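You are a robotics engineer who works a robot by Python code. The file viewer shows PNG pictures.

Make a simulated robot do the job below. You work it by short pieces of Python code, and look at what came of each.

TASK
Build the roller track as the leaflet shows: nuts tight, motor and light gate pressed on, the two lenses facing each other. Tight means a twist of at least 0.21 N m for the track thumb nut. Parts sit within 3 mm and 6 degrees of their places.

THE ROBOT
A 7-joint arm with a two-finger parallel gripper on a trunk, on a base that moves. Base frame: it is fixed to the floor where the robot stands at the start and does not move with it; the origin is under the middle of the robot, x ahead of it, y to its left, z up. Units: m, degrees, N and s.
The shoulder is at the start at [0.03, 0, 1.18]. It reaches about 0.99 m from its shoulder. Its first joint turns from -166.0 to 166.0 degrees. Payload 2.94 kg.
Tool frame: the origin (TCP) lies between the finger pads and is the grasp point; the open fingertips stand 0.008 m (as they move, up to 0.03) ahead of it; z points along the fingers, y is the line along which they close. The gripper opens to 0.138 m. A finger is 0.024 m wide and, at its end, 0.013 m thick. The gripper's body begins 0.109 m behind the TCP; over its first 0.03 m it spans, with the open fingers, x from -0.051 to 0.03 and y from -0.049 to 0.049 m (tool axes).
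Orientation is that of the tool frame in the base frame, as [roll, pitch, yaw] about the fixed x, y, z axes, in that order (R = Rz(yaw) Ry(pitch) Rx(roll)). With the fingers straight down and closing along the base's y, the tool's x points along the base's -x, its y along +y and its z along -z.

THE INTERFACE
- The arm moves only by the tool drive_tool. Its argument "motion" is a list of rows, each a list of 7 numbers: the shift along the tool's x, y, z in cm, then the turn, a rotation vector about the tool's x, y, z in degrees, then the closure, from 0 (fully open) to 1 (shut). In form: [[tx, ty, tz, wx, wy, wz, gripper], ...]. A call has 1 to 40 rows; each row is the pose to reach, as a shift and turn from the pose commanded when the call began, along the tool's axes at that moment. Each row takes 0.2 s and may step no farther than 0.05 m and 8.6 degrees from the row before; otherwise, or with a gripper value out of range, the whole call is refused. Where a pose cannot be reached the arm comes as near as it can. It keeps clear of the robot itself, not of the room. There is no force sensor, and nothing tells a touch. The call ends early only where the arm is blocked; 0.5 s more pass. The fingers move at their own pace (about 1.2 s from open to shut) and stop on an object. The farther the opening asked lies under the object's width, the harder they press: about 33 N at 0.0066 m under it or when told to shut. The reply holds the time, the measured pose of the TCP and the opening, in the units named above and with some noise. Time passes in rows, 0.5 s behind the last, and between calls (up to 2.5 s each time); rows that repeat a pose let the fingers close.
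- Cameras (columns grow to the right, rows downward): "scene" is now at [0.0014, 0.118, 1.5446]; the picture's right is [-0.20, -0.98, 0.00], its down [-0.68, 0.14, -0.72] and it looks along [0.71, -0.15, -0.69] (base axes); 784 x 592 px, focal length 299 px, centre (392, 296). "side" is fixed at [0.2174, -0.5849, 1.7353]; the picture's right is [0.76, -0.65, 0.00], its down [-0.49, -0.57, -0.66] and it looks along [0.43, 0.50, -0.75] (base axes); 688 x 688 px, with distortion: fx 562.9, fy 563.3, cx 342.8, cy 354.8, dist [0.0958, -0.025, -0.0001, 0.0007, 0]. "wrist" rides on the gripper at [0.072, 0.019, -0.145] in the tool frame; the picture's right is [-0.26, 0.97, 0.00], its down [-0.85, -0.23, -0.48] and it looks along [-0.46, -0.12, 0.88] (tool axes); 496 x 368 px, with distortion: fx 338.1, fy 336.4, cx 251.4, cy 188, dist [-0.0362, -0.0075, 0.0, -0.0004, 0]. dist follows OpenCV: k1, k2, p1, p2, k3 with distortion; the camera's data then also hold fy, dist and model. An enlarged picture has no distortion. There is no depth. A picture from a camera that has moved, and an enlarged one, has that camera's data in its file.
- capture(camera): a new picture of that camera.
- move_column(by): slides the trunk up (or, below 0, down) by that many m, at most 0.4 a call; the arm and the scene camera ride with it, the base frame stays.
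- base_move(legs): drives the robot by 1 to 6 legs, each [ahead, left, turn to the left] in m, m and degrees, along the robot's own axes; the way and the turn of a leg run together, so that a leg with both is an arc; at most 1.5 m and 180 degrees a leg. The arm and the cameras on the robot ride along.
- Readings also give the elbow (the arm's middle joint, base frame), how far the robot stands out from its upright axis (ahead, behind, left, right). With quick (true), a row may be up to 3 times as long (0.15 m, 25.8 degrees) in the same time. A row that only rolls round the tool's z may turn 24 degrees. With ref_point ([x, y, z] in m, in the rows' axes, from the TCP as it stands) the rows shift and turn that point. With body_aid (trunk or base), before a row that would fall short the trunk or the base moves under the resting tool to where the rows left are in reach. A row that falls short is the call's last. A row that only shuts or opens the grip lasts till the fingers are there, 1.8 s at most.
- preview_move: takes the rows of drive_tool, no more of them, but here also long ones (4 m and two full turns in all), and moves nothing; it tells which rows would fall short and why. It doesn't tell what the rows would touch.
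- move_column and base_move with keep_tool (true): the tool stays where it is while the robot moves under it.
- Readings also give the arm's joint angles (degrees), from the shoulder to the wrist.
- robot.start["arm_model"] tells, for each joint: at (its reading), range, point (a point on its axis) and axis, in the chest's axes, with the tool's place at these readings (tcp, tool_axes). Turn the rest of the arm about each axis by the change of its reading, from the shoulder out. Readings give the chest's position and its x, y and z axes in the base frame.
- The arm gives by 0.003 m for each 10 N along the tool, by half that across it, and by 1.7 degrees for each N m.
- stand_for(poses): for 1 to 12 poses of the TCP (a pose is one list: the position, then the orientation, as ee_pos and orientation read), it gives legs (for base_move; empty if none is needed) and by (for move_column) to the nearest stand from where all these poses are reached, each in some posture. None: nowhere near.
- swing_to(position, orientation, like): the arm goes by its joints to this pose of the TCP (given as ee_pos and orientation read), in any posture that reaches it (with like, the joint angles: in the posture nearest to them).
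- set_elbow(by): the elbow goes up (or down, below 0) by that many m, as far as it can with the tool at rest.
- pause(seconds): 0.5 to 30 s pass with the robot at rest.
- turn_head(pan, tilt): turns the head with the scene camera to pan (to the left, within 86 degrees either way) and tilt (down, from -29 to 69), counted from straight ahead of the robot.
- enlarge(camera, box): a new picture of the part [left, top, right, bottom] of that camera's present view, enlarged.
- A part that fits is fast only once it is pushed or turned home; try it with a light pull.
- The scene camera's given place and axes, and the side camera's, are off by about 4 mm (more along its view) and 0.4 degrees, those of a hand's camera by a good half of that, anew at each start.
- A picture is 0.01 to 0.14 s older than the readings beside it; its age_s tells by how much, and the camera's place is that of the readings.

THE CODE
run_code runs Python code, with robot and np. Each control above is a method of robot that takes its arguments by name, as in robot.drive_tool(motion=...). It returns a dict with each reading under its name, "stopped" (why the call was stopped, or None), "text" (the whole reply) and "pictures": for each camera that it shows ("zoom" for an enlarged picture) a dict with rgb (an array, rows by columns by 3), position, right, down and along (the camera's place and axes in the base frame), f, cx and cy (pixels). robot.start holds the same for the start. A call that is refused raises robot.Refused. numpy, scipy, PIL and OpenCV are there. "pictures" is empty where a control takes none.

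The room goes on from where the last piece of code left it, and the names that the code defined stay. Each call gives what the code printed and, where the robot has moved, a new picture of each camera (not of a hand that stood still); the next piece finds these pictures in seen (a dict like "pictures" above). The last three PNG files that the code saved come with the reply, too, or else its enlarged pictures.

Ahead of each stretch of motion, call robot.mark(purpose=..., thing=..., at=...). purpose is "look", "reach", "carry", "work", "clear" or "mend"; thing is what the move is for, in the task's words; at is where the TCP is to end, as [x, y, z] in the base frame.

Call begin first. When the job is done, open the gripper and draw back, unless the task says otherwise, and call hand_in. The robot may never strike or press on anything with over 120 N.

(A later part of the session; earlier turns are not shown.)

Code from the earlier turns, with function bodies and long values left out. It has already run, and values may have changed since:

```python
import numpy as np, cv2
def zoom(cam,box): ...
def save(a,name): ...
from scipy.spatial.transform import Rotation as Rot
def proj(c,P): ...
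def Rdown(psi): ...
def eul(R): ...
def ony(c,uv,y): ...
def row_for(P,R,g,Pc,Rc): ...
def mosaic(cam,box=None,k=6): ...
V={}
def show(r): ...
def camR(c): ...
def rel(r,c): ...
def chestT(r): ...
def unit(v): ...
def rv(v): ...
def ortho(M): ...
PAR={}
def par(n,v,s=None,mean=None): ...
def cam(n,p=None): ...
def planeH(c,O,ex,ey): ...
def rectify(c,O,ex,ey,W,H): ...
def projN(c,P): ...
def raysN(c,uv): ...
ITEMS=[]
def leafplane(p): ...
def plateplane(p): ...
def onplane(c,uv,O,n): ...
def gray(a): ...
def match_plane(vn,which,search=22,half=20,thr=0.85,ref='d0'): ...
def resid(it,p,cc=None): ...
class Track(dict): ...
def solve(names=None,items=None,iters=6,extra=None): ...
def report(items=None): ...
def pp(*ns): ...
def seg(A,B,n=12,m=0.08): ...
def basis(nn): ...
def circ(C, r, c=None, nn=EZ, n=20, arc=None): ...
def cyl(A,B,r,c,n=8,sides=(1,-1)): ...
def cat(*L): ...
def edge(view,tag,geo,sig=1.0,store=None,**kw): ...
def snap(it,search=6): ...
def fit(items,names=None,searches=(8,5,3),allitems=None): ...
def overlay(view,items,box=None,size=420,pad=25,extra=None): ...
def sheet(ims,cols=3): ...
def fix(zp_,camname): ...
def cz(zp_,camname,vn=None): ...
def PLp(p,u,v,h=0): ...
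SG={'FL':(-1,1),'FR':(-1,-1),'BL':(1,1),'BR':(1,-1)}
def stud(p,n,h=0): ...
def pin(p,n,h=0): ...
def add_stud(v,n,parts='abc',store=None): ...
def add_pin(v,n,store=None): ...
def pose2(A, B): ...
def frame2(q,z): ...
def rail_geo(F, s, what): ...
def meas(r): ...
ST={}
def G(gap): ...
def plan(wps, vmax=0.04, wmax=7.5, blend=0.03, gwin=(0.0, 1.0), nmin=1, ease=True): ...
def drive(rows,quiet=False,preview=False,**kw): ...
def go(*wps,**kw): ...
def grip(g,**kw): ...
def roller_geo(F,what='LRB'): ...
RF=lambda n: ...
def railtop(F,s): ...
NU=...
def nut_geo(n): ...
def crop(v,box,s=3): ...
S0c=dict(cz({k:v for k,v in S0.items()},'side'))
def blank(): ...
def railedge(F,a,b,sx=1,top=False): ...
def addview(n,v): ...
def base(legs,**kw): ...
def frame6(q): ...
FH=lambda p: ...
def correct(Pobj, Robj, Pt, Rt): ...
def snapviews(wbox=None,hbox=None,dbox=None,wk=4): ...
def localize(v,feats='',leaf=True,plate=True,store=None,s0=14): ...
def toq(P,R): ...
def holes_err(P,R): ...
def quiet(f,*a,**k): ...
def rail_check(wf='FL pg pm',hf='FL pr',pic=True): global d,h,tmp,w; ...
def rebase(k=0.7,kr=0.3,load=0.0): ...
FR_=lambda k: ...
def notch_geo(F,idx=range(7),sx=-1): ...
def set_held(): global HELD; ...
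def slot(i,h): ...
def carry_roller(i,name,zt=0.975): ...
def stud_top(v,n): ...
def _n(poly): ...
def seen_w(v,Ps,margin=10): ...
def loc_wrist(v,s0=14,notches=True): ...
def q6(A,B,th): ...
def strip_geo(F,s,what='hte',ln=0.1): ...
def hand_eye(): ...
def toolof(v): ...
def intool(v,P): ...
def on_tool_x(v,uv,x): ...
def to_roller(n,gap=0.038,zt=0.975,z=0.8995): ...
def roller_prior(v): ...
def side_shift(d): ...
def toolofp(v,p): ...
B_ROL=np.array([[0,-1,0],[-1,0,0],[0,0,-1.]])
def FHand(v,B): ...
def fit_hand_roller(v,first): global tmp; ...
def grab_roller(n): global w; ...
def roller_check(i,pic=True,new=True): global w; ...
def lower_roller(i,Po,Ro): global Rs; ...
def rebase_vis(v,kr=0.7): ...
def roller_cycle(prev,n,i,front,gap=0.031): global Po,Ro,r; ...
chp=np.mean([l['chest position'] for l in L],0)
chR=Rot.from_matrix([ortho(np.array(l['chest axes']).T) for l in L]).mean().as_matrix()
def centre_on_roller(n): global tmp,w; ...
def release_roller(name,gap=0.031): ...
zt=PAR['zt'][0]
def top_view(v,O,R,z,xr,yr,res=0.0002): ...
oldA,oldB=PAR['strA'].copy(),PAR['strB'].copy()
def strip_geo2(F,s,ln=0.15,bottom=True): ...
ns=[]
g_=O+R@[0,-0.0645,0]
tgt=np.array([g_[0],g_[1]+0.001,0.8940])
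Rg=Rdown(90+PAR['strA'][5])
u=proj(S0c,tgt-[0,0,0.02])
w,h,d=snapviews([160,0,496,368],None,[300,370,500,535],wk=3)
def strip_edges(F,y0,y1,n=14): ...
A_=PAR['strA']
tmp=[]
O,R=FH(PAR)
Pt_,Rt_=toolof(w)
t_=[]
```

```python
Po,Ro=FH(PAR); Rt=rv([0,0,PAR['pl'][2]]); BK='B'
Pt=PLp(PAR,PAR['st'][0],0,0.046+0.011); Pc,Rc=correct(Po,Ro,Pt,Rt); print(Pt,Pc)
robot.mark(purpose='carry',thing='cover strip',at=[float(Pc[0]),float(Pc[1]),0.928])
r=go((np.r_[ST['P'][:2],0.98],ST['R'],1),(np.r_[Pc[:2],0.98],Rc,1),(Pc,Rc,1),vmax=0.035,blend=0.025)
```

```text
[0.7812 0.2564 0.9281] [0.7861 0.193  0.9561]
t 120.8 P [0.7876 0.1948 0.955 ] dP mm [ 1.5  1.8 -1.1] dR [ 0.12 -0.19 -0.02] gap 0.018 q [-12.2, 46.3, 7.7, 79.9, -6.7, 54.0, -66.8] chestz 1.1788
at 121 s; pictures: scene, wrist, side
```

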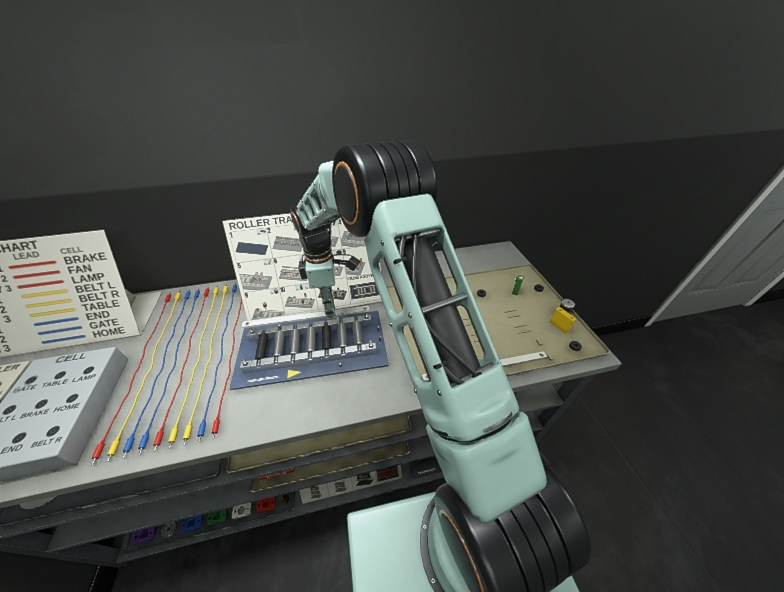

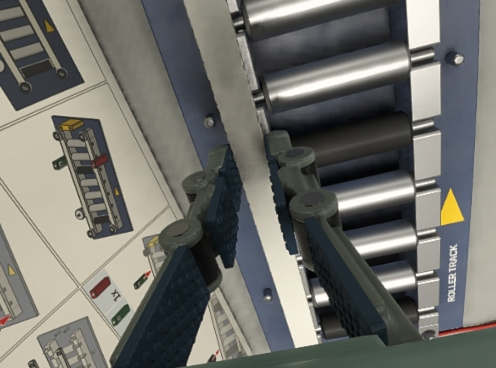

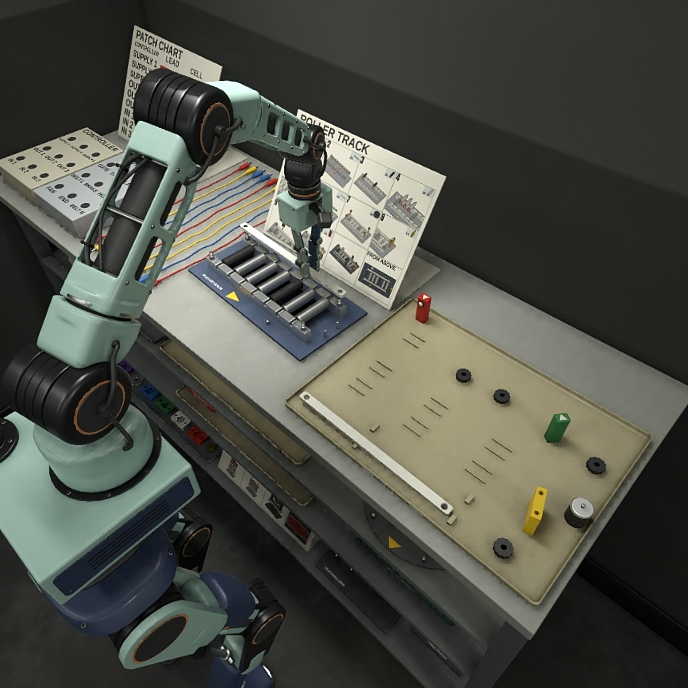

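```python
def strip_check(q0,hends='LR',studs='FL FR',pic=True):
    global w,h,d,tmp
    w,h,d=snapviews(None,[222,230,392,395],[190,205,365,350])
    its=[stud_top(h,n) for n in studs.split()]+add_pin(h,'pr')
    match_plane(h,'leaf',search=10); match_plane(h,'plate',search=10,half=16); mine=[it for it in ITEMS if it['view']==h]
    solve(['v_'+h],[it for it in mine if it['tag'] in('leaf','plate')]); fit(its,['v_'+h],(3,3),mine); report(mine)
    par('held',q0,[.003,.003,.003,1,.2,1]); tmp=[]
    for s,e in((1,'L'),(-1,'R')):
        edge(d,e,strip_geo2(FH,s,ln=0.05),store=tmp)
        if e in hends: edge(h,e,strip_geo2(FH,s,ln=0.05),store=tmp)
    fit(tmp,['held'],(9,6,4,3)); pp('held'); report(tmp); holes_err(*FH(PAR))
    O,R=FH(PAR)
    save(sheet([overlay(it['view'],[it],size=330,box=(lambda u:[u[0]-70,u[1]-55,u[0]+70,u[1]+85])(projN(cam(it['view']),(O+R@[0,0.158*(1 if it['tag'][-1]=='L' else -1),0.004])[None])[0]),extra=circ(stud(PAR,BK+it['tag'],0.046),0.003,n=8)[0]) for it in tmp],4),'a.png')
    return O,R
Po,Ro=strip_check(np.r_[Pt+ST['dP'],0,0,PAR['pl'][2]])
```

```text
h30 FLt 10 med|r| 0.24; h30 FRt 10 med|r| 0.07; h30 pra 11 med|r| 0.05; h30 leaf 104 med|r| 0.07; h30 plate 14 med|r| 0.07; 
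held [ 0.7834  0.2582  0.9284  0.1946 -0.1183  3.9114] +- [0.0002 0.0002 0.0003 0.0485 0.1811 0.0475]
d30 L 37 med|r| 0.14; h30 L 37 med|r| 0.18; d30 R 32 med|r| 0.09; h30 R 32 med|r| 0.32; 
BL hole - stud top mm [ 1.2  1.7 11.8]
BR hole - stud top mm [ 3.3  1.9 10.7]
at 121 s; pictures: a.png
```

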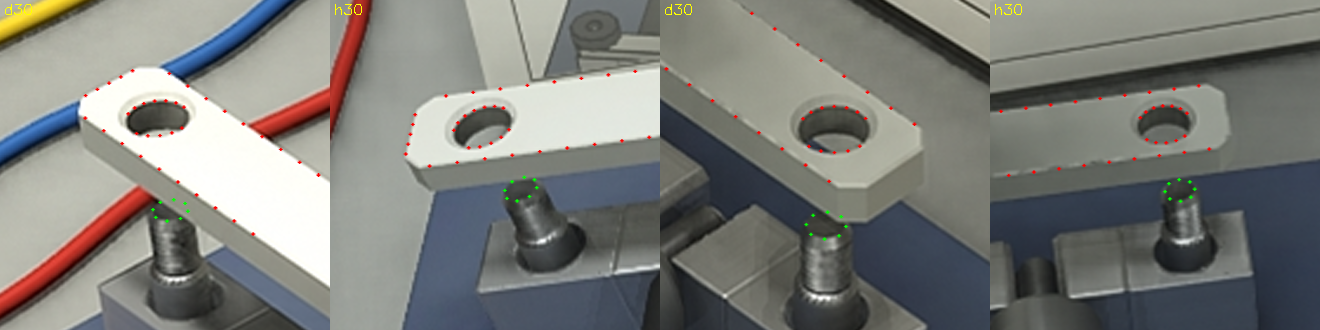

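```python
def flat(Po,Ro):
    q=toq(Po,Ro); q[4]=0; return frame6(q)
sx=1
P1,Rc=correct(*flat(Po,Ro),PLp(PAR,sx*PAR['st'][0],0,0.046+0.004),Rt); P2,Rc=correct(*flat(Po,Ro),PLp(PAR,sx*PAR['st'][0],0,0.040),Rt); print(P2-ST['P'])
r=go((P1,Rc,1),(P2,Rc,1),vmax=0.005,blend=0.002)
Po,Ro=strip_check(np.r_[PLp(PAR,sx*PAR['st'][0],0,0.040),0,0,PAR['pl'][2]])
```

```text
[-0.0027 -0.0017 -0.0171]
t 122.2 P [0.7831 0.1916 0.9388] dP mm [-0.3  0.4 -0.2] dR [-0.19 -0.11  0.17] gap 0.018 q [-12.5, 47.3, 7.3, 81.1, -7.2, 52.1, -66.3] chestz 1.1788
h31 FLt 10 med|r| 0.15; h31 FRt 10 med|r| 0.08; h31 pra 11 med|r| 0.07; h31 leaf 100 med|r| 0.07; h31 plate 14 med|r| 0.09; 
held [ 0.7805  0.2552  0.9124 -0.2596 -0.1221  3.7859] +- [0.0002 0.0002 0.0003 0.0489 0.1813 0.0469]
d31 L 37 med|r| 0.14; h31 L 37 med|r| 0.13; d31 R 32 med|r| 0.17; h31 R 32 med|r| 0.22; 
BL hole - stud top mm [-1.4 -1.2 -5.5]
BR hole - stud top mm [ 0.1 -1.1 -4. ]
at 122 s; pictures: scene, wrist, side, a.png
```

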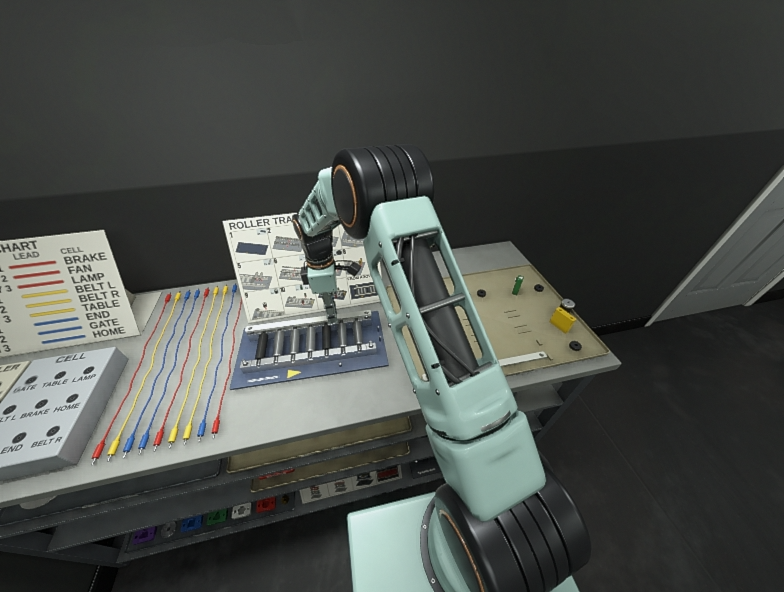

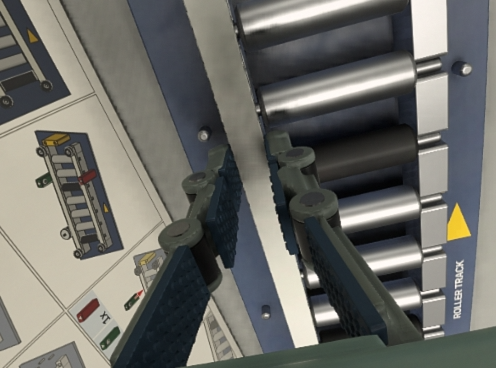

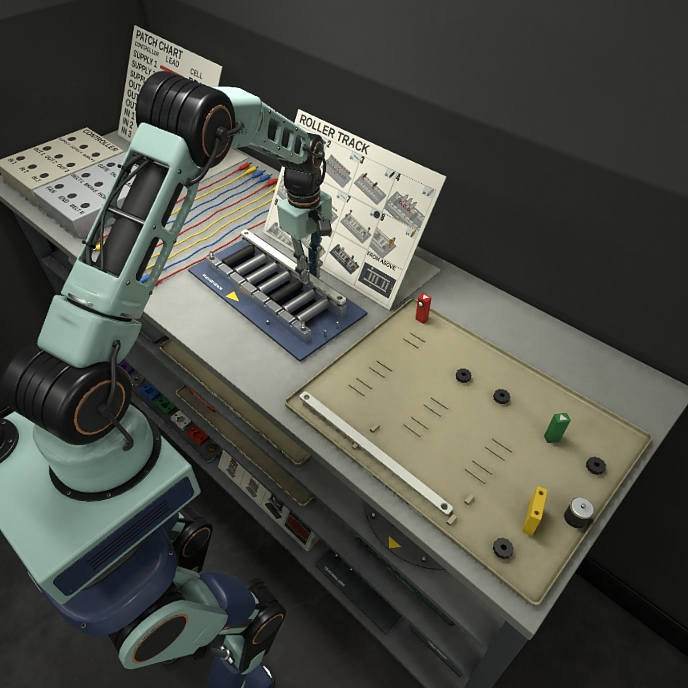

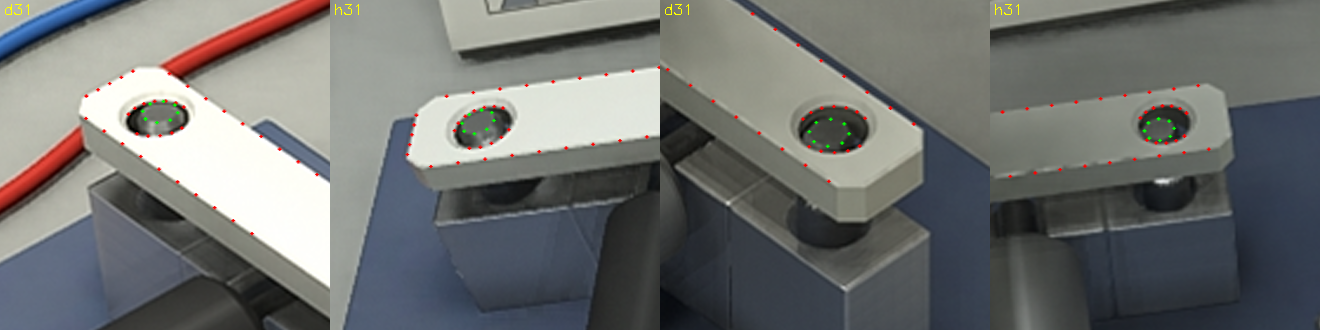

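```python
def blend_to(P,R,k):
    return ST['P']+k*(P-ST['P'])*[1,1,0]+(P-ST['P'])*[0,0,1], rv(k*Rot.from_matrix(R@ST['R'].T).as_rotvec(degrees=True))@ST['R']
P1,Rc=blend_to(*correct(*flat(Po,Ro),PLp(PAR,sx*PAR['st'][0],0,0.037),Rt),0.8); P2,Rc=blend_to(*correct(*flat(Po,Ro),PLp(PAR,sx*PAR['st'][0],0,0.0288),Rt),0.8); print(P2-ST['P'])
r=go((P1,Rc,1),(P2,Rc,1),vmax=0.004,blend=0.001)
Po,Ro=strip_check(np.r_[PLp(PAR,sx*PAR['st'][0],0,0.030),0,0,PAR['pl'][2]])
```

```text
[ 0.0003  0.0008 -0.0128]
t 123.6 P [0.7837 0.1931 0.9291] dP mm [-0.   1.   2.9] dR [-0.29 -0.32  0.18] gap 0.018 q [-12.7, 48.3, 7.2, 81.3, -7.4, 50.7, -65.9] chestz 1.1789
h32 FLt 10 med|r| 0.12; h32 FRt 10 med|r| 0.10; h32 pra 11 med|r| 0.11; h32 leaf 90 med|r| 0.08; h32 plate 14 med|r| 0.16; 
held [ 0.7803  0.2559  0.9017 -0.2605 -0.1639  3.4935] +- [0.0002 0.0002 0.0003 0.0571 0.1835 0.052 ]
d32 L 37 med|r| 0.23; h32 L 37 med|r| 0.21; d32 R 32 med|r| 0.18; h32 R 32 med|r| 0.32; 
BL hole - stud top mm [ -0.7  -0.5 -16.2]
BR hole - stud top mm [ -0.9  -0.5 -14.7]
at 124 s; pictures: scene, wrist, side, a.png
```

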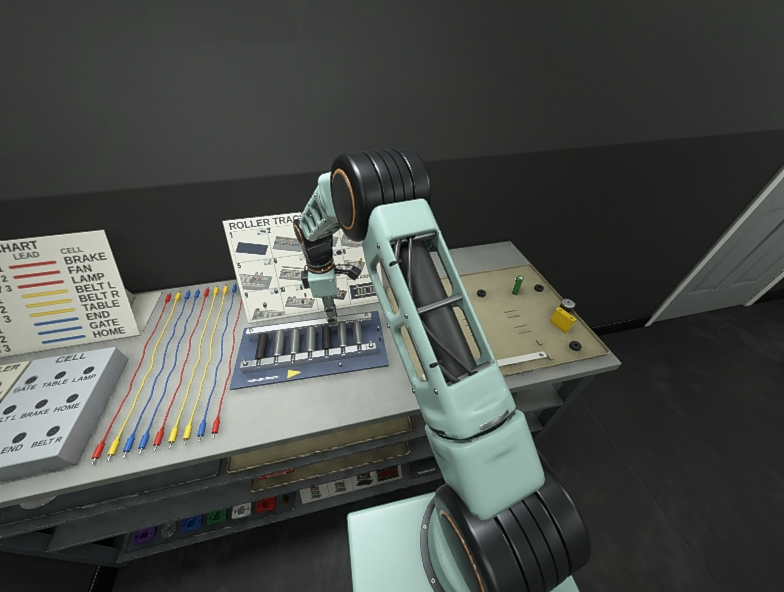

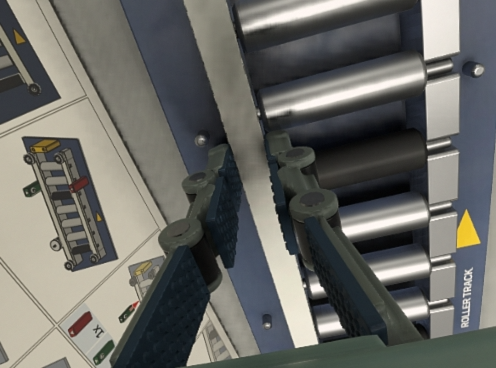

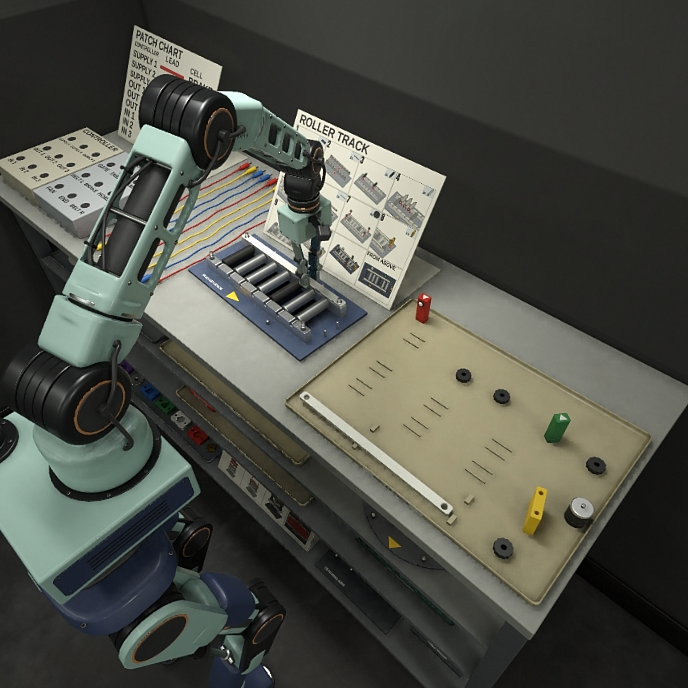

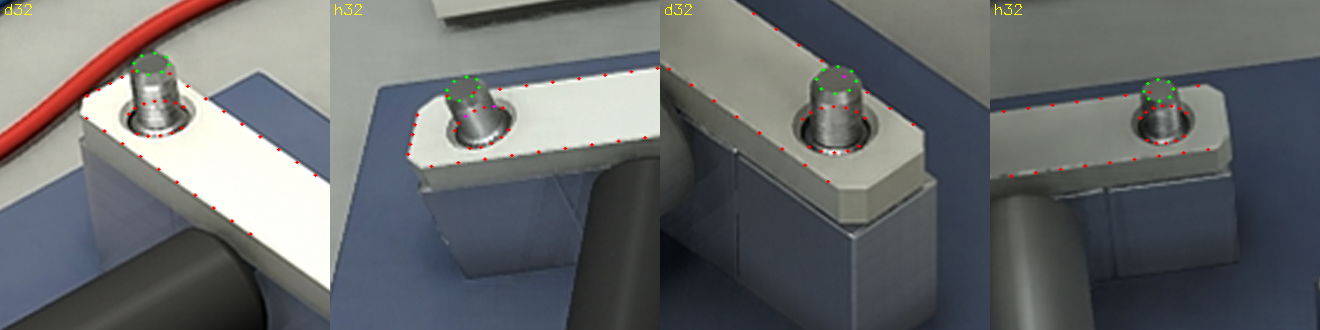

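```python
robot.mark(purpose='clear',thing='cover strip',at=[float(ST['P'][0]),float(ST['P'][1]),0.975])
r=drive([(ST['P']+[0,0,0.002],ST['R'],G(0.0315))]*2)
O,R=frame6(PAR['strB']); Rg=R@B_ROL.T; tgt=O+R@[0,-0.0215,0.0292]+[0,0.0008,0]; print(tgt,eul(Rg))
robot.mark(purpose='reach',thing='cover strip',at=[float(x) for x in tgt])
r=go((np.r_[ST['P'][:2],0.98],ST['R'],ST['g']),(tgt+R@[0,0,0.07],Rg,G(0.03)),(tgt,Rg,G(0.03)),blend=0.035)
w,h,d=snapviews([160,0,400,368],None,None,wk=3)
O,R=frame6(PAR['strB']); Pt_,Rt_=toolof(w); print('strip origin in tool (nominal view)',Rt_.T@(O-Pt_))
par('hand',np.r_[Rt_.T@(O-Pt_),0,0,0],[.0001,.001,.001,.01,.3,.3]); t_=[]
edge(w,'e1',strip_edges(FHand(w,B_ROL),-0.10,-0.04),store=t_); edge(w,'e2',strip_edges(FHand(w,B_ROL),0.05,0.11),store=t_)
fit(t_,['hand'],(8,5,3)); pp('hand'); report(t_)
u=proj(S0c,tgt-[0,0,0.02]); save(zoom('side',[u[0]-35,u[1]-35,u[0]+35,u[1]+35]),'z.png')
```

```text
t 124.5 P [0.7833 0.193  0.928 ] dP mm [-0.4  0.9 -0.2] dR [-0.19 -0.21  0.18] gap 0.0315 q [-13.3, 47.9, 6.1, 81.6, -6.2, 50.8, -66.6] chestz 1.1783
[ 0.6091 -0.2252  0.901 ] [-179.9998    2.0693  -83.2325]
t 128.4 P [ 0.6104 -0.2249  0.9014] dP mm [1.3 0.3 0.4] dR [0.03 0.   0.23] gap 0.0296 q [38.0, 32.6, 4.0, 118.9, -0.9, 29.8, -125.5] chestz 1.1787
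strip origin in tool (nominal view) [-0.0227  0.0018  0.0307]
hand [-0.0227  0.0015  0.0302  0.     -0.3873  0.1083] +- [0.0001 0.0001 0.0005 0.01   0.2373 0.031 ]
w33 e1 28 med|r| 0.24; w33 e2 28 med|r| 0.32;
at 128 s; pictures: scene, wrist, side, z.png
```

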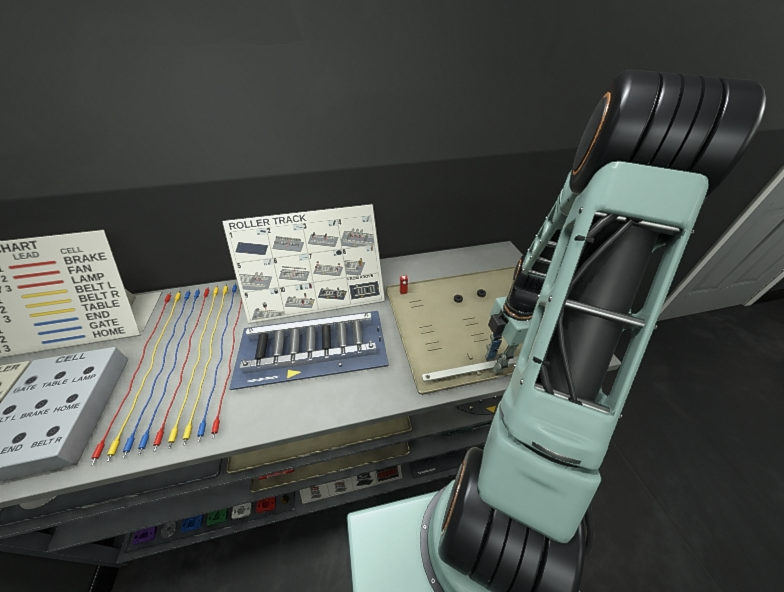

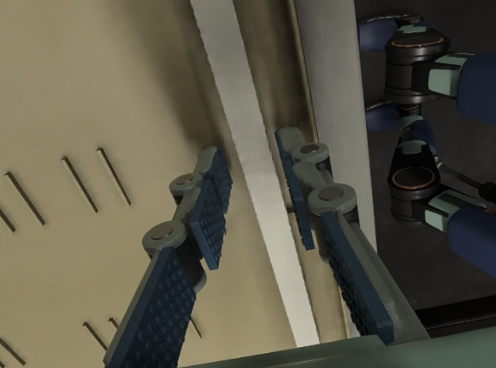

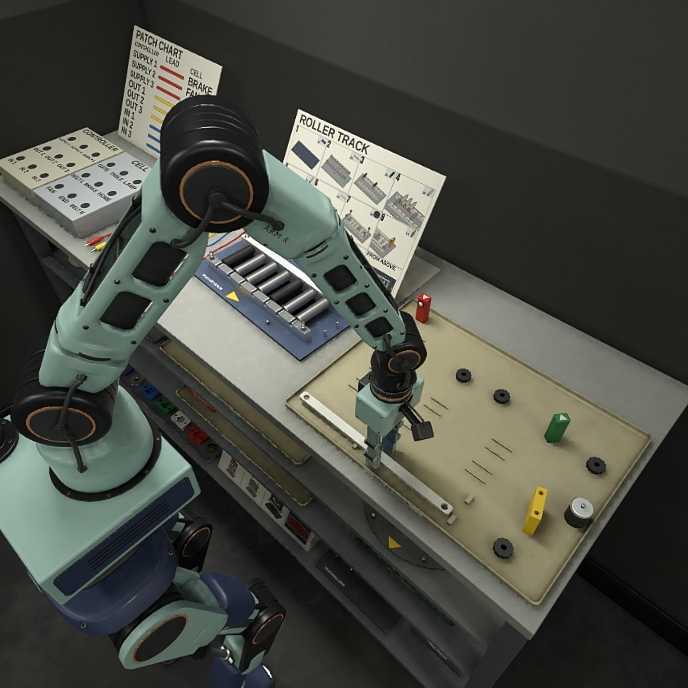

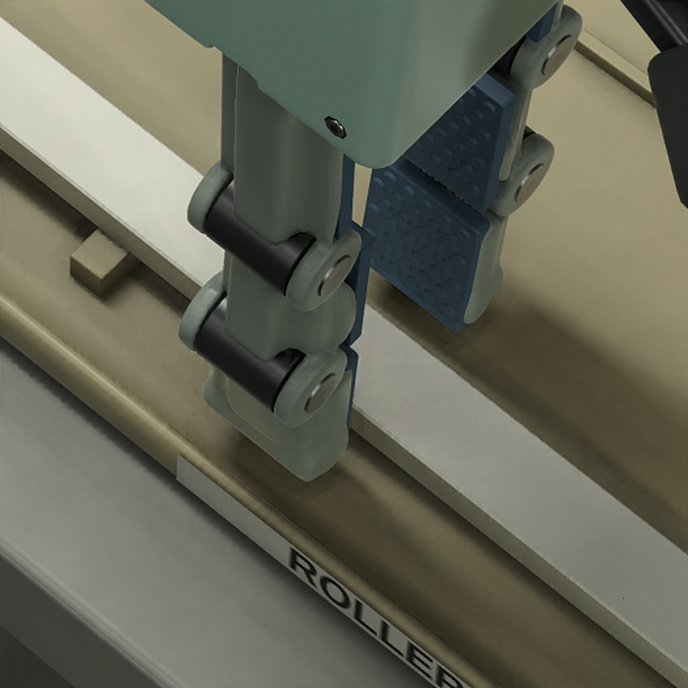

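```python
Pn=ST['P']+ST['R']@[0,0.0015,0.0012]
r=drive([(Pn,ST['R'],G(0.025)),(Pn,ST['R'],G(0.021)),(Pn,ST['R'],1),(Pn,ST['R'],1),(Pn,ST['R'],1)])
assert 0.016<r['finger_gap']<0.0195
w,h,d=snapviews([160,0,400,368],None,[290,370,500,535],wk=3); blank()
par('held',PAR['strB'],[.003,.003,.0005,.2,.02,1]); tmp=[]
for s,e in((1,'L'),(-1,'R')): edge(d,e,strip_geo2(FH,s,ln=0.06),store=tmp)
fit(tmp,['held'],(6,4,3)); pp('held'); report(tmp)
O,R=FH(PAR); Pt_,Rt_=toolof(w)
par('hand',np.r_[Rt_.T@(O-Pt_),0,0,0],[.0001,.001,.001,.01,.3,.3]); t_=[]
edge(w,'e1',strip_edges(FHand(w,B_ROL),-0.10,-0.04),store=t_); edge(w,'e2',strip_edges(FHand(w,B_ROL),0.05,0.11),store=t_)
fit(t_,['hand'],(8,5,3)); pp('hand')
Po,Ro=FH(PAR); BK='F'; sx=-1
Pt=PLp(PAR,sx*PAR['st'][0],0,0.046+0.010); Pc,Rc=correct(Po,Ro,Pt,Rt); print(Pt,Pc)
robot.mark(purpose='carry',thing='cover strip',at=[float(Pc[0]),float(Pc[1]),0.929])
r=go((np.r_[ST['P'][:2],0.98],ST['R'],1),(np.r_[Pc[:2],0.98],Rc,1),(Pc,Rc,1),vmax=0.035,blend=0.025)
Po,Ro=strip_check(np.r_[Pt+ST['dP'],0,0,PAR['pl'][2]],studs='BL')
```

```text
t 129.7 P [ 0.6092 -0.2259  0.9017] dP mm [ 1.6 -0.6  1.9] dR [0.03 0.   0.23] gap 0.0179 q [38.1, 32.5, 4.0, 119.3, -0.9, 29.4, -125.5] chestz 1.1787
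held [ 0.6064 -0.2037  0.8726  2.0943 -0.0003  6.9057] +- [0.0002 0.0002 0.0005 0.1109 0.02   0.0592]
d34 L 37 med|r| 0.06; d34 R 32 med|r| 0.08; 
hand [-0.0212 -0.0003  0.0277  0.      0.0061 -0.0542] +- [0.0001 0.0001 0.0004 0.01   0.2327 0.0327]
[0.6774 0.25   0.9271] [0.6772 0.2294 0.955 ]
t 133.9 P [0.679  0.2306 0.954 ] dP mm [ 1.8  1.2 -1. ] dR [ 0.24 -0.28  0.21] gap 0.0179 q [-18.1, 35.7, 9.8, 100.6, -8.0, 44.1, -56.4] chestz 1.1799
h35 BLt 10 med|r| 0.43; h35 pra 11 med|r| 0.03; h35 leaf 54 med|r| 0.06; h35 plate 14 med|r| 0.07; 
held [ 0.6774  0.2502  0.926   0.1997 -0.119   3.5792] +- [0.0002 0.0002 0.0002 0.0445 0.1823 0.0372]
d35 L 37 med|r| 0.09; h35 L 37 med|r| 0.20; d35 R 32 med|r| 0.17; h35 R 32 med|r| 0.24; 
FL hole - stud top mm [-0.1  0.1  9.4]
FR hole - stud top mm [0.2 0.1 8.3]
at 134 s; pictures: scene, wrist, side, z.png, a.png
```

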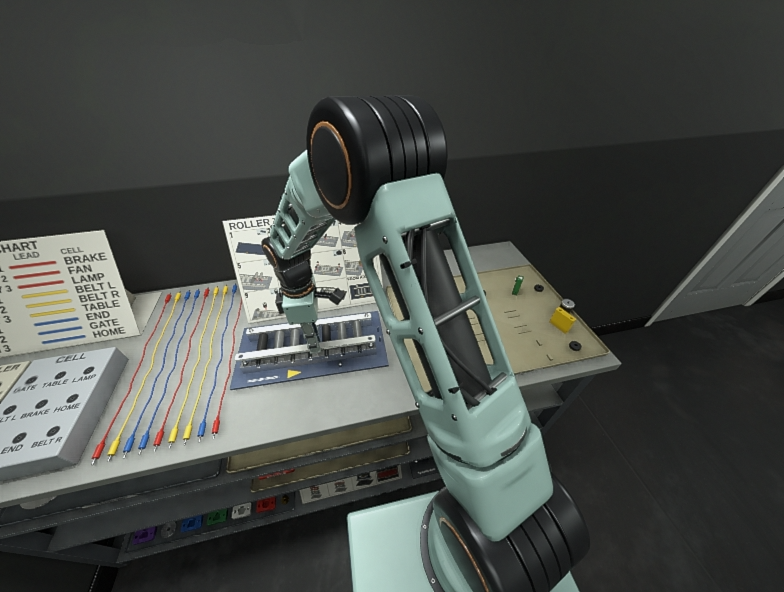

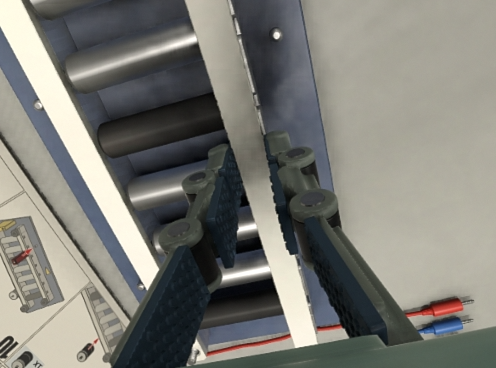

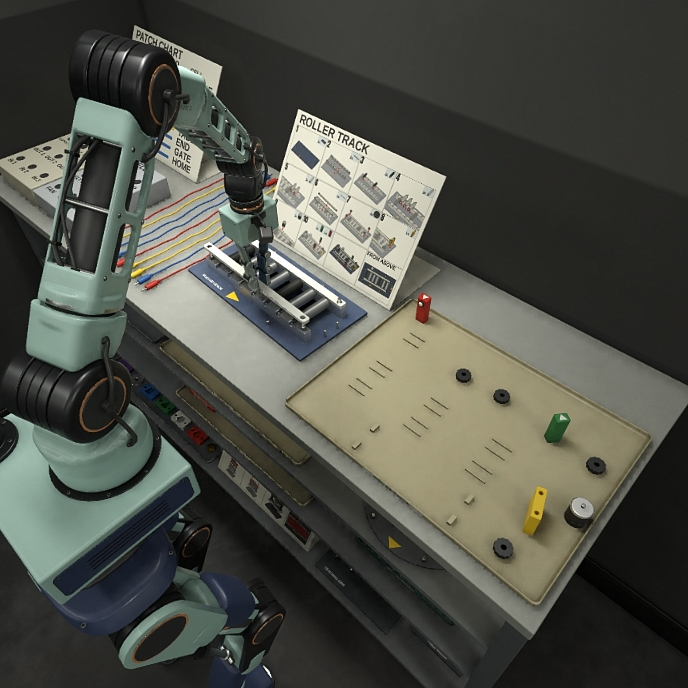

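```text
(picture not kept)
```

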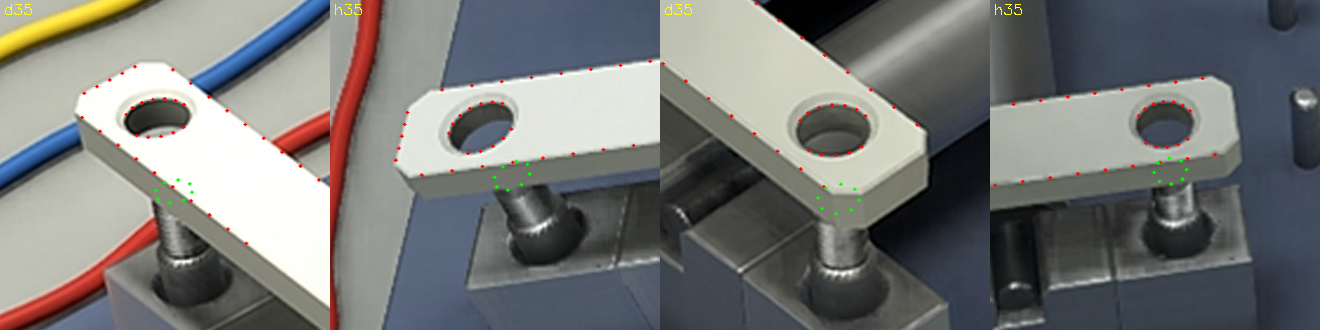

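```python
P2=ST['P']+[0,0,(PAR['zp'][0]+0.0297)-Po[2]]
r=go((P2,ST['R'],1),vmax=0.005)
Po,Ro=strip_check(np.r_[PLp(PAR,sx*PAR['st'][0],0,0.030),0,0,PAR['pl'][2]],studs='BL')
```

```text
t 135.7 P [0.6791 0.2299 0.9299] dP mm [1.9 0.5 0.1] dR [-0.07 -0.1   0.31] gap 0.0179 q [-18.7, 38.3, 9.2, 100.9, -8.9, 41.4, -55.5] chestz 1.1799
h36 BLt 10 med|r| 0.40; h36 pra 11 med|r| 0.05; h36 leaf 60 med|r| 0.06; h36 plate 14 med|r| 0.08; 
held [ 0.677   0.25    0.9011 -0.2617 -0.1477  3.4809] +- [0.0002 0.0002 0.0003 0.0513 0.1847 0.0404]
d36 L 37 med|r| 0.12; h36 L 37 med|r| 0.21; d36 R 32 med|r| 0.20; h36 R 32 med|r| 0.24; 
FL hole - stud top mm [ -0.3  -0.  -16.7]
FR hole - stud top mm [ -0.5  -0.  -15.3]
at 136 s; pictures: scene, wrist, side, a.png
```

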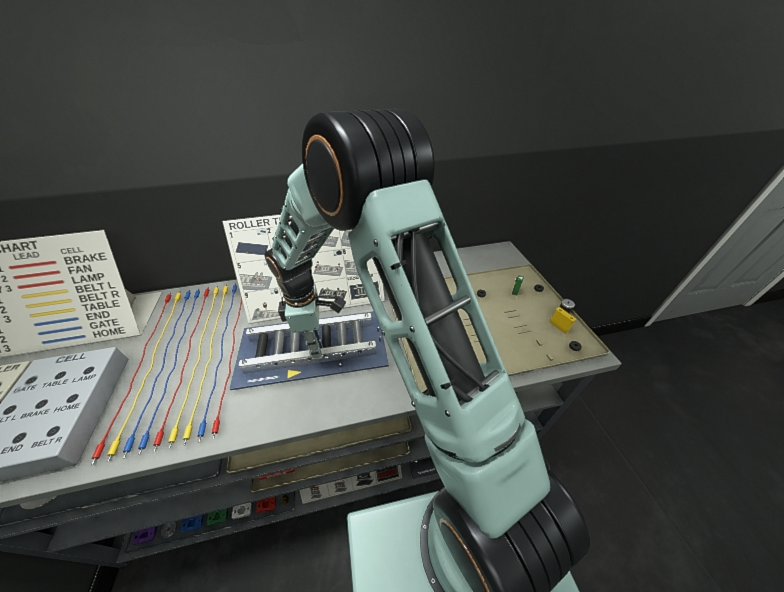

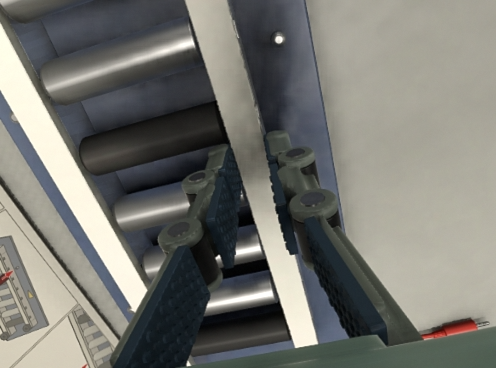

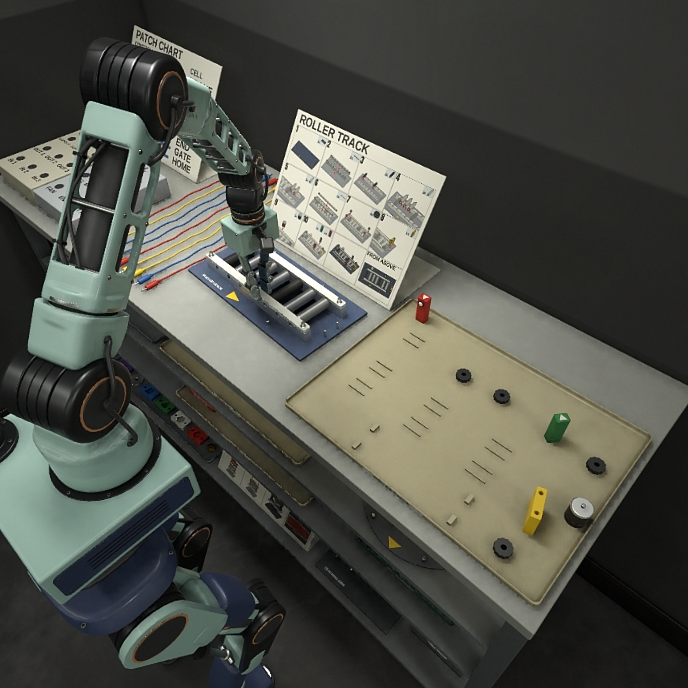

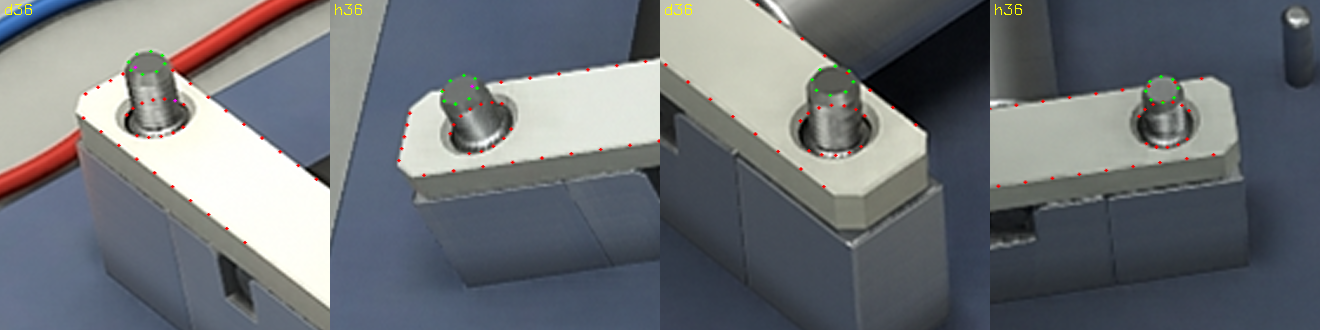

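```python
def nutcrop(v,n,half=0.022,size=330):
    c=cam(v); P_=np.r_[PAR[n],PAR['zt'][0]+0.008]; u=projN(c,P_[None])[0]; hh=half*c['f']/((P_-c['position'])@c['along'])
    return [u[0]-hh,u[1]-hh,u[0]+hh,u[1]+hh]
ims=[]
for v,n in(('w2','n2'),('w3','n2'),('w3','n1'),('w1','n1'),('d0','n1'),('d0','n4'),('h1','n1'),('d0','n3')):
    t_=[]; edge(v,n,nut_geo(n),store=t_); im=overlay(v,t_,box=nutcrop(v,n),size=330); ims.append(np.clip(im.astype(float)**0.65*8,0,255).astype(np.uint8))
save(sheet(ims,4),'a.png'); pp('nutd',*NU)
```

```text
nutd [0.015  0.0136 0.0045] +- [0.003  0.0002 0.    ]
n1 [ 0.8601 -0.1994] +- [0.0004 0.0004]
n2 [ 0.8754 -0.2809] +- [0.0004 0.0004]
n3 [ 0.8779 -0.478 ] +- [0.0006 0.0006]
n4 [ 0.6414 -0.4683] +- [0.0006 0.0005]
at 136 s; pictures: a.png
```

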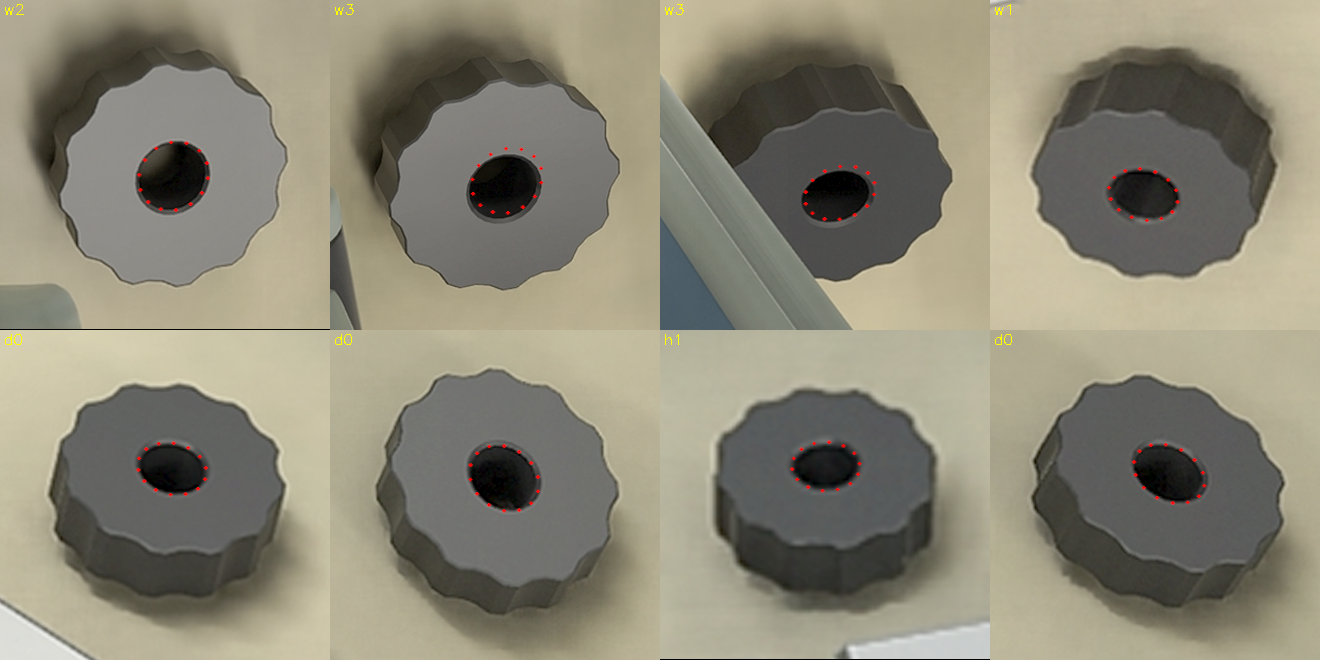

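```python
ITEMS[:]=[it for it in ITEMS if it['tag'] not in NU]
par('nutd',[0.015,0.014,0.0045,0.001],[.001,.002,.0005,.0005])
def lobed(O,R,z,p,c,arc,n):
    Ro_,H_,rh,a=p['nutd']; dd=R.T@(c['position']-O); t0=np.round(np.degrees(np.arctan2(dd[1],dd[0]))/1e-9)*1e-9
    t=np.radians(t0+arc[0]+np.linspace(-arc[1],arc[1],n)); rr=Ro_-a*(1-np.cos(12*t))/2; dr=-6*a*np.sin(12*t)
    P_=np.stack([rr*np.cos(t),rr*np.sin(t),np.full(n,z)],1); T_=np.stack([dr*np.cos(t)-rr*np.sin(t),dr*np.sin(t)+rr*np.cos(t),np.zeros(n)],1)
    return O+P_@R.T,(T_/np.linalg.norm(T_,axis=1)[:,None])@R.T
def lobed_fixed(O,R,z,p,t):
    Ro_,H_,rh,a=p['nutd']; t=np.radians(t); n=len(t); rr=Ro_-a*(1-np.cos(12*t))/2; dr=-6*a*np.sin(12*t)
    P_=np.stack([rr*np.cos(t),rr*np.sin(t),np.full(n,z)],1); T_=np.stack([dr*np.cos(t)-rr*np.sin(t),dr*np.sin(t)+rr*np.cos(t),np.zeros(n)],1)
    return O+P_@R.T,(T_/np.linalg.norm(T_,axis=1)[:,None])@R.T
def nut_geo2(F,v,what='fhb',far=80,near=70):
    O,R=F(PAR); dd=R.T@(cam(v)['position']-O); t0=np.degrees(np.arctan2(dd[1],dd[0]))
    def g(p,c):
        O,R=F(p); Ro_,H_,rh,a=p['nutd']; o=[]
        if 'f' in what: o.append(lobed_fixed(O,R,H_,p,t0+180+np.arange(-far,far+1,5.)))
        if 'n' in what: o.append(lobed_fixed(O,R,H_,p,t0+np.arange(-near,near+1,5.)))
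        if 'b' in what: o.append(lobed_fixed(O,R,0,p,t0+np.arange(-near,near+1,10.)))
        if 'h' in what: o.append(circ(O+R[:,2]*(H_-0.0005),rh,c,nn=R[:,2],n=9,arc=(180,90)))
        return cat(*o)
    return g
NF=lambda n:(lambda p:frame2(p[n],p['zt'][0]))
def nut_phase(n,views,what='fh'):
    best=[]
    for ph in(0,7.5,15,22.5):
        keep=PAR[n].copy(); PAR[n][2]=ph; t_=[]
        for v in views: edge(v,n,nut_geo2(NF(n),v,what),store=t_)
        fit(t_,[n],(5,3)); best.append((np.mean([np.mean(np.minimum(abs(resid(it,PAR)),1.5)+ (it['w']==0)*1.5) for it in t_]),PAR[n].copy())); PAR[n]=keep
    best.sort(key=lambda b:b[0]); PAR[n]=best[0][1]
for n in NU: par(n,np.r_[PAR[n][:2],0],[.003,.003,30]); nut_phase(n,['d0'])
nv=[]
for v,n in(('d0','n1'),('d0','n2'),('d0','n3'),('d0','n4'),('h1','n1'),('h1','n2'),('w1','n1'),('w2','n2'),('h0','n1'),('h0','n2')):
    edge(v,n,nut_geo2(NF(n),v,'fnhb'),store=nv)
fit(nv,list(NU)+['nutd'],(6,4,3,3)); pp('nutd',*NU); report(nv)
save(sheet([np.clip(overlay(it['view'],[it],box=nutcrop(it['view'],it['tag']),size=260).astype(float)**0.65*8,0,255).astype(np.uint8) for it in nv],5),'a.png')
```

```text
nutd [0.0149 0.0136 0.0047 0.0009] +- [0. 0. 0. 0.]
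n1 [ 0.8601 -0.1994  4.5594] +- [0.0001 0.     0.4657]
n2 [ 0.8755 -0.2806  2.0407] +- [0.     0.     0.3218]
n3 [ 0.8781 -0.4779 16.51  ] +- [0.0001 0.0001 0.6338]
n4 [ 0.6417 -0.4682 12.445 ] +- [0.     0.     0.5115]
d0 n1 86 med|r| 0.33; d0 n2 86 med|r| 0.37; d0 n3 86 med|r| 0.35; d0 n4 86 med|r| 0.34; h1 n1 86 med|r| 0.29; h1 n2 86 med|r| 0.37; w1 n1 86 med|r| 0.38; w2 n2 86 med|r| 0.41; h0 n1 86 med|r| 0.30; h0 n2 86 med|r| 0.33; 
Traceback (most recent call last):
  File "code73", line 36, in <module>
    save(sheet([np.clip(overlay(it['view'],[it],box=nutcrop(it['view'],it['tag']),size=260).astype(float)**0.65*8,0,255).astype(np.uint8) for it in nv],5),'a.png')
                                                    ~~~~~~~^^^^^^^^^^^^^^^^^^^^^^
  File "code72", line 3, in nutcrop
    c=cam(v); P_=np.r_[PAR[n],PAR['zt'][0]+0.008]; u=projN(c,P_[None])[0]; hh=half*c['f']/((P_-c['position'])@c['along'])
                                                     ~~~~~^^^^^^^^^^^^
  File "code17", line 3, in projN
    X=(P-c['position'])@camR(c); return np.stack([c['f']*X[:,0]/X[:,2]+c['cx'],c['f']*X[:,1]/X[:,2]+c['cy']],1)
       ~^~~~~~~~~~~~~~
ValueError: operands could not be broadcast together with shapes (1,4) (3,)
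at 136 s; pictures: none, as the robot has not moved
```

```python
def nutcrop(v,n,half=0.022):
    c=cam(v); P_=np.r_[PAR[n][:2],PAR['zt'][0]+0.008] if isinstance(n,str) else n; u=projN(c,P_[None])[0]; hh=half*c['f']/((P_-c['position'])@c['along'])
    return [u[0]-hh,u[1]-hh,u[0]+hh,u[1]+hh]
def bright(im): return np.clip(im.astype(float)**0.65*8,0,255).astype(np.uint8)
save(sheet([bright(overlay(it['view'],[it],box=nutcrop(it['view'],it['tag']),size=330)) for it in nv[3:]if it['view']!='h0'][:4],4),'a.png')
sh_=chp+chR@[0.03,0,0]
for n in SG: P_=stud(PAR,n); print(n,P_,'reach %.3f az %.1f'%(np.linalg.norm((P_-sh_)[:2]),np.degrees(np.arctan2(*(P_-sh_)[1::-1]))))
for n in NU: P_=np.r_[PAR[n][:2],0]; print(n,'reach %.3f az %.1f'%(np.linalg.norm((P_-sh_)[:2]),np.degrees(np.arctan2(*(P_-sh_)[1::-1]))))
```

```text
FL [0.6676 0.4096 0.8711] reach 0.610 az 46.2
FR [0.6872 0.0904 0.8711] reach 0.458 az 15.3
BL [0.7713 0.416  0.8711] reach 0.690 az 40.3
BR [0.791  0.0968 0.8711] reach 0.561 az 13.2
n1 reach 0.638 az -15.3
n2 reach 0.678 az -21.6
n3 reach 0.775 az -35.2
n4 reach 0.590 az -47.8
at 136 s; pictures: a.png
```

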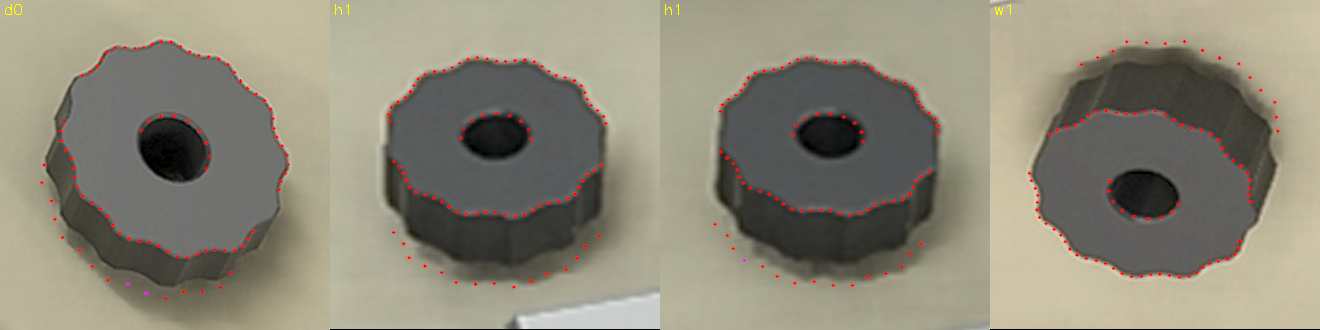

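```python
def nut_geo2(F,v,what='fnh',far=80,near=70):
    O,R=F(PAR); dd=R.T@(cam(v)['position']-O); t0=np.degrees(np.arctan2(dd[1],dd[0]))
    def g(p,c):
        O,R=F(p); Ro_,H_,rh,a=p['nutd']; o=[]
        if 'f' in what: o.append(lobed_fixed(O,R,H_,p,t0+180+np.arange(-far,far+1,5.)))
        if 'n' in what: o.append(lobed_fixed(O,R,H_,p,t0+np.arange(-near,near+1,5.)))
        if 'b' in what: o.append(lobed_fixed(O,R,p['nutc'][0],p,t0+np.arange(-near,near+1,10.)))
        if 'h' in what: o.append(circ(O+R[:,2]*(H_-0.0006),rh,c,nn=R[:,2],n=9,arc=(180,90)))
        return cat(*o)
    return g
par('nutc',[0.004],.002); PAR['nutd'][2]=0.0044
for it in nv: it['geo']=nut_geo2(NF(it['tag']),it['view'],'fnhb'); it['fun']=(lambda g:(lambda p,c:g(p,c)[0]))(it['geo'])
fit(nv,list(NU)+['nutd','nutc'],(4,3,3)); pp('nutd','nutc',*NU); report(nv)
_,h,d=snapviews(None,[505,265,610,360],[480,395,625,575])
save(crop(h,[0,0,784,592],1.3),'a.png'); save(V[d],'b.png'); print(V[h]['rgb'].shape,V[d]['rgb'].shape)
```

```text
nutd [0.0149 0.0137 0.0047 0.001 ] +- [0. 0. 0. 0.]
nutc [0.0041] +- [0.0001]
n1 [ 0.86   -0.1994  4.3619] +- [0.0001 0.     0.4443]
n2 [ 0.8755 -0.2806  2.0615] +- [0.     0.     0.3113]
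n3 [ 0.878  -0.4779 16.4385] +- [0.0001 0.0001 0.5751]
n4 [ 0.6416 -0.4681 12.3163] +- [0.     0.     0.4791]
d0 n1 86 med|r| 0.25; d0 n2 86 med|r| 0.31; d0 n3 86 med|r| 0.27; d0 n4 86 med|r| 0.32; h1 n1 86 med|r| 0.20; h1 n2 86 med|r| 0.28; w1 n1 86 med|r| 0.31; w2 n2 86 med|r| 0.46; h0 n1 86 med|r| 0.22; h0 n2 86 med|r| 0.18; 
(592, 783, 3) (1076, 869, 3)
at 136 s; pictures: a.png, b.png
```

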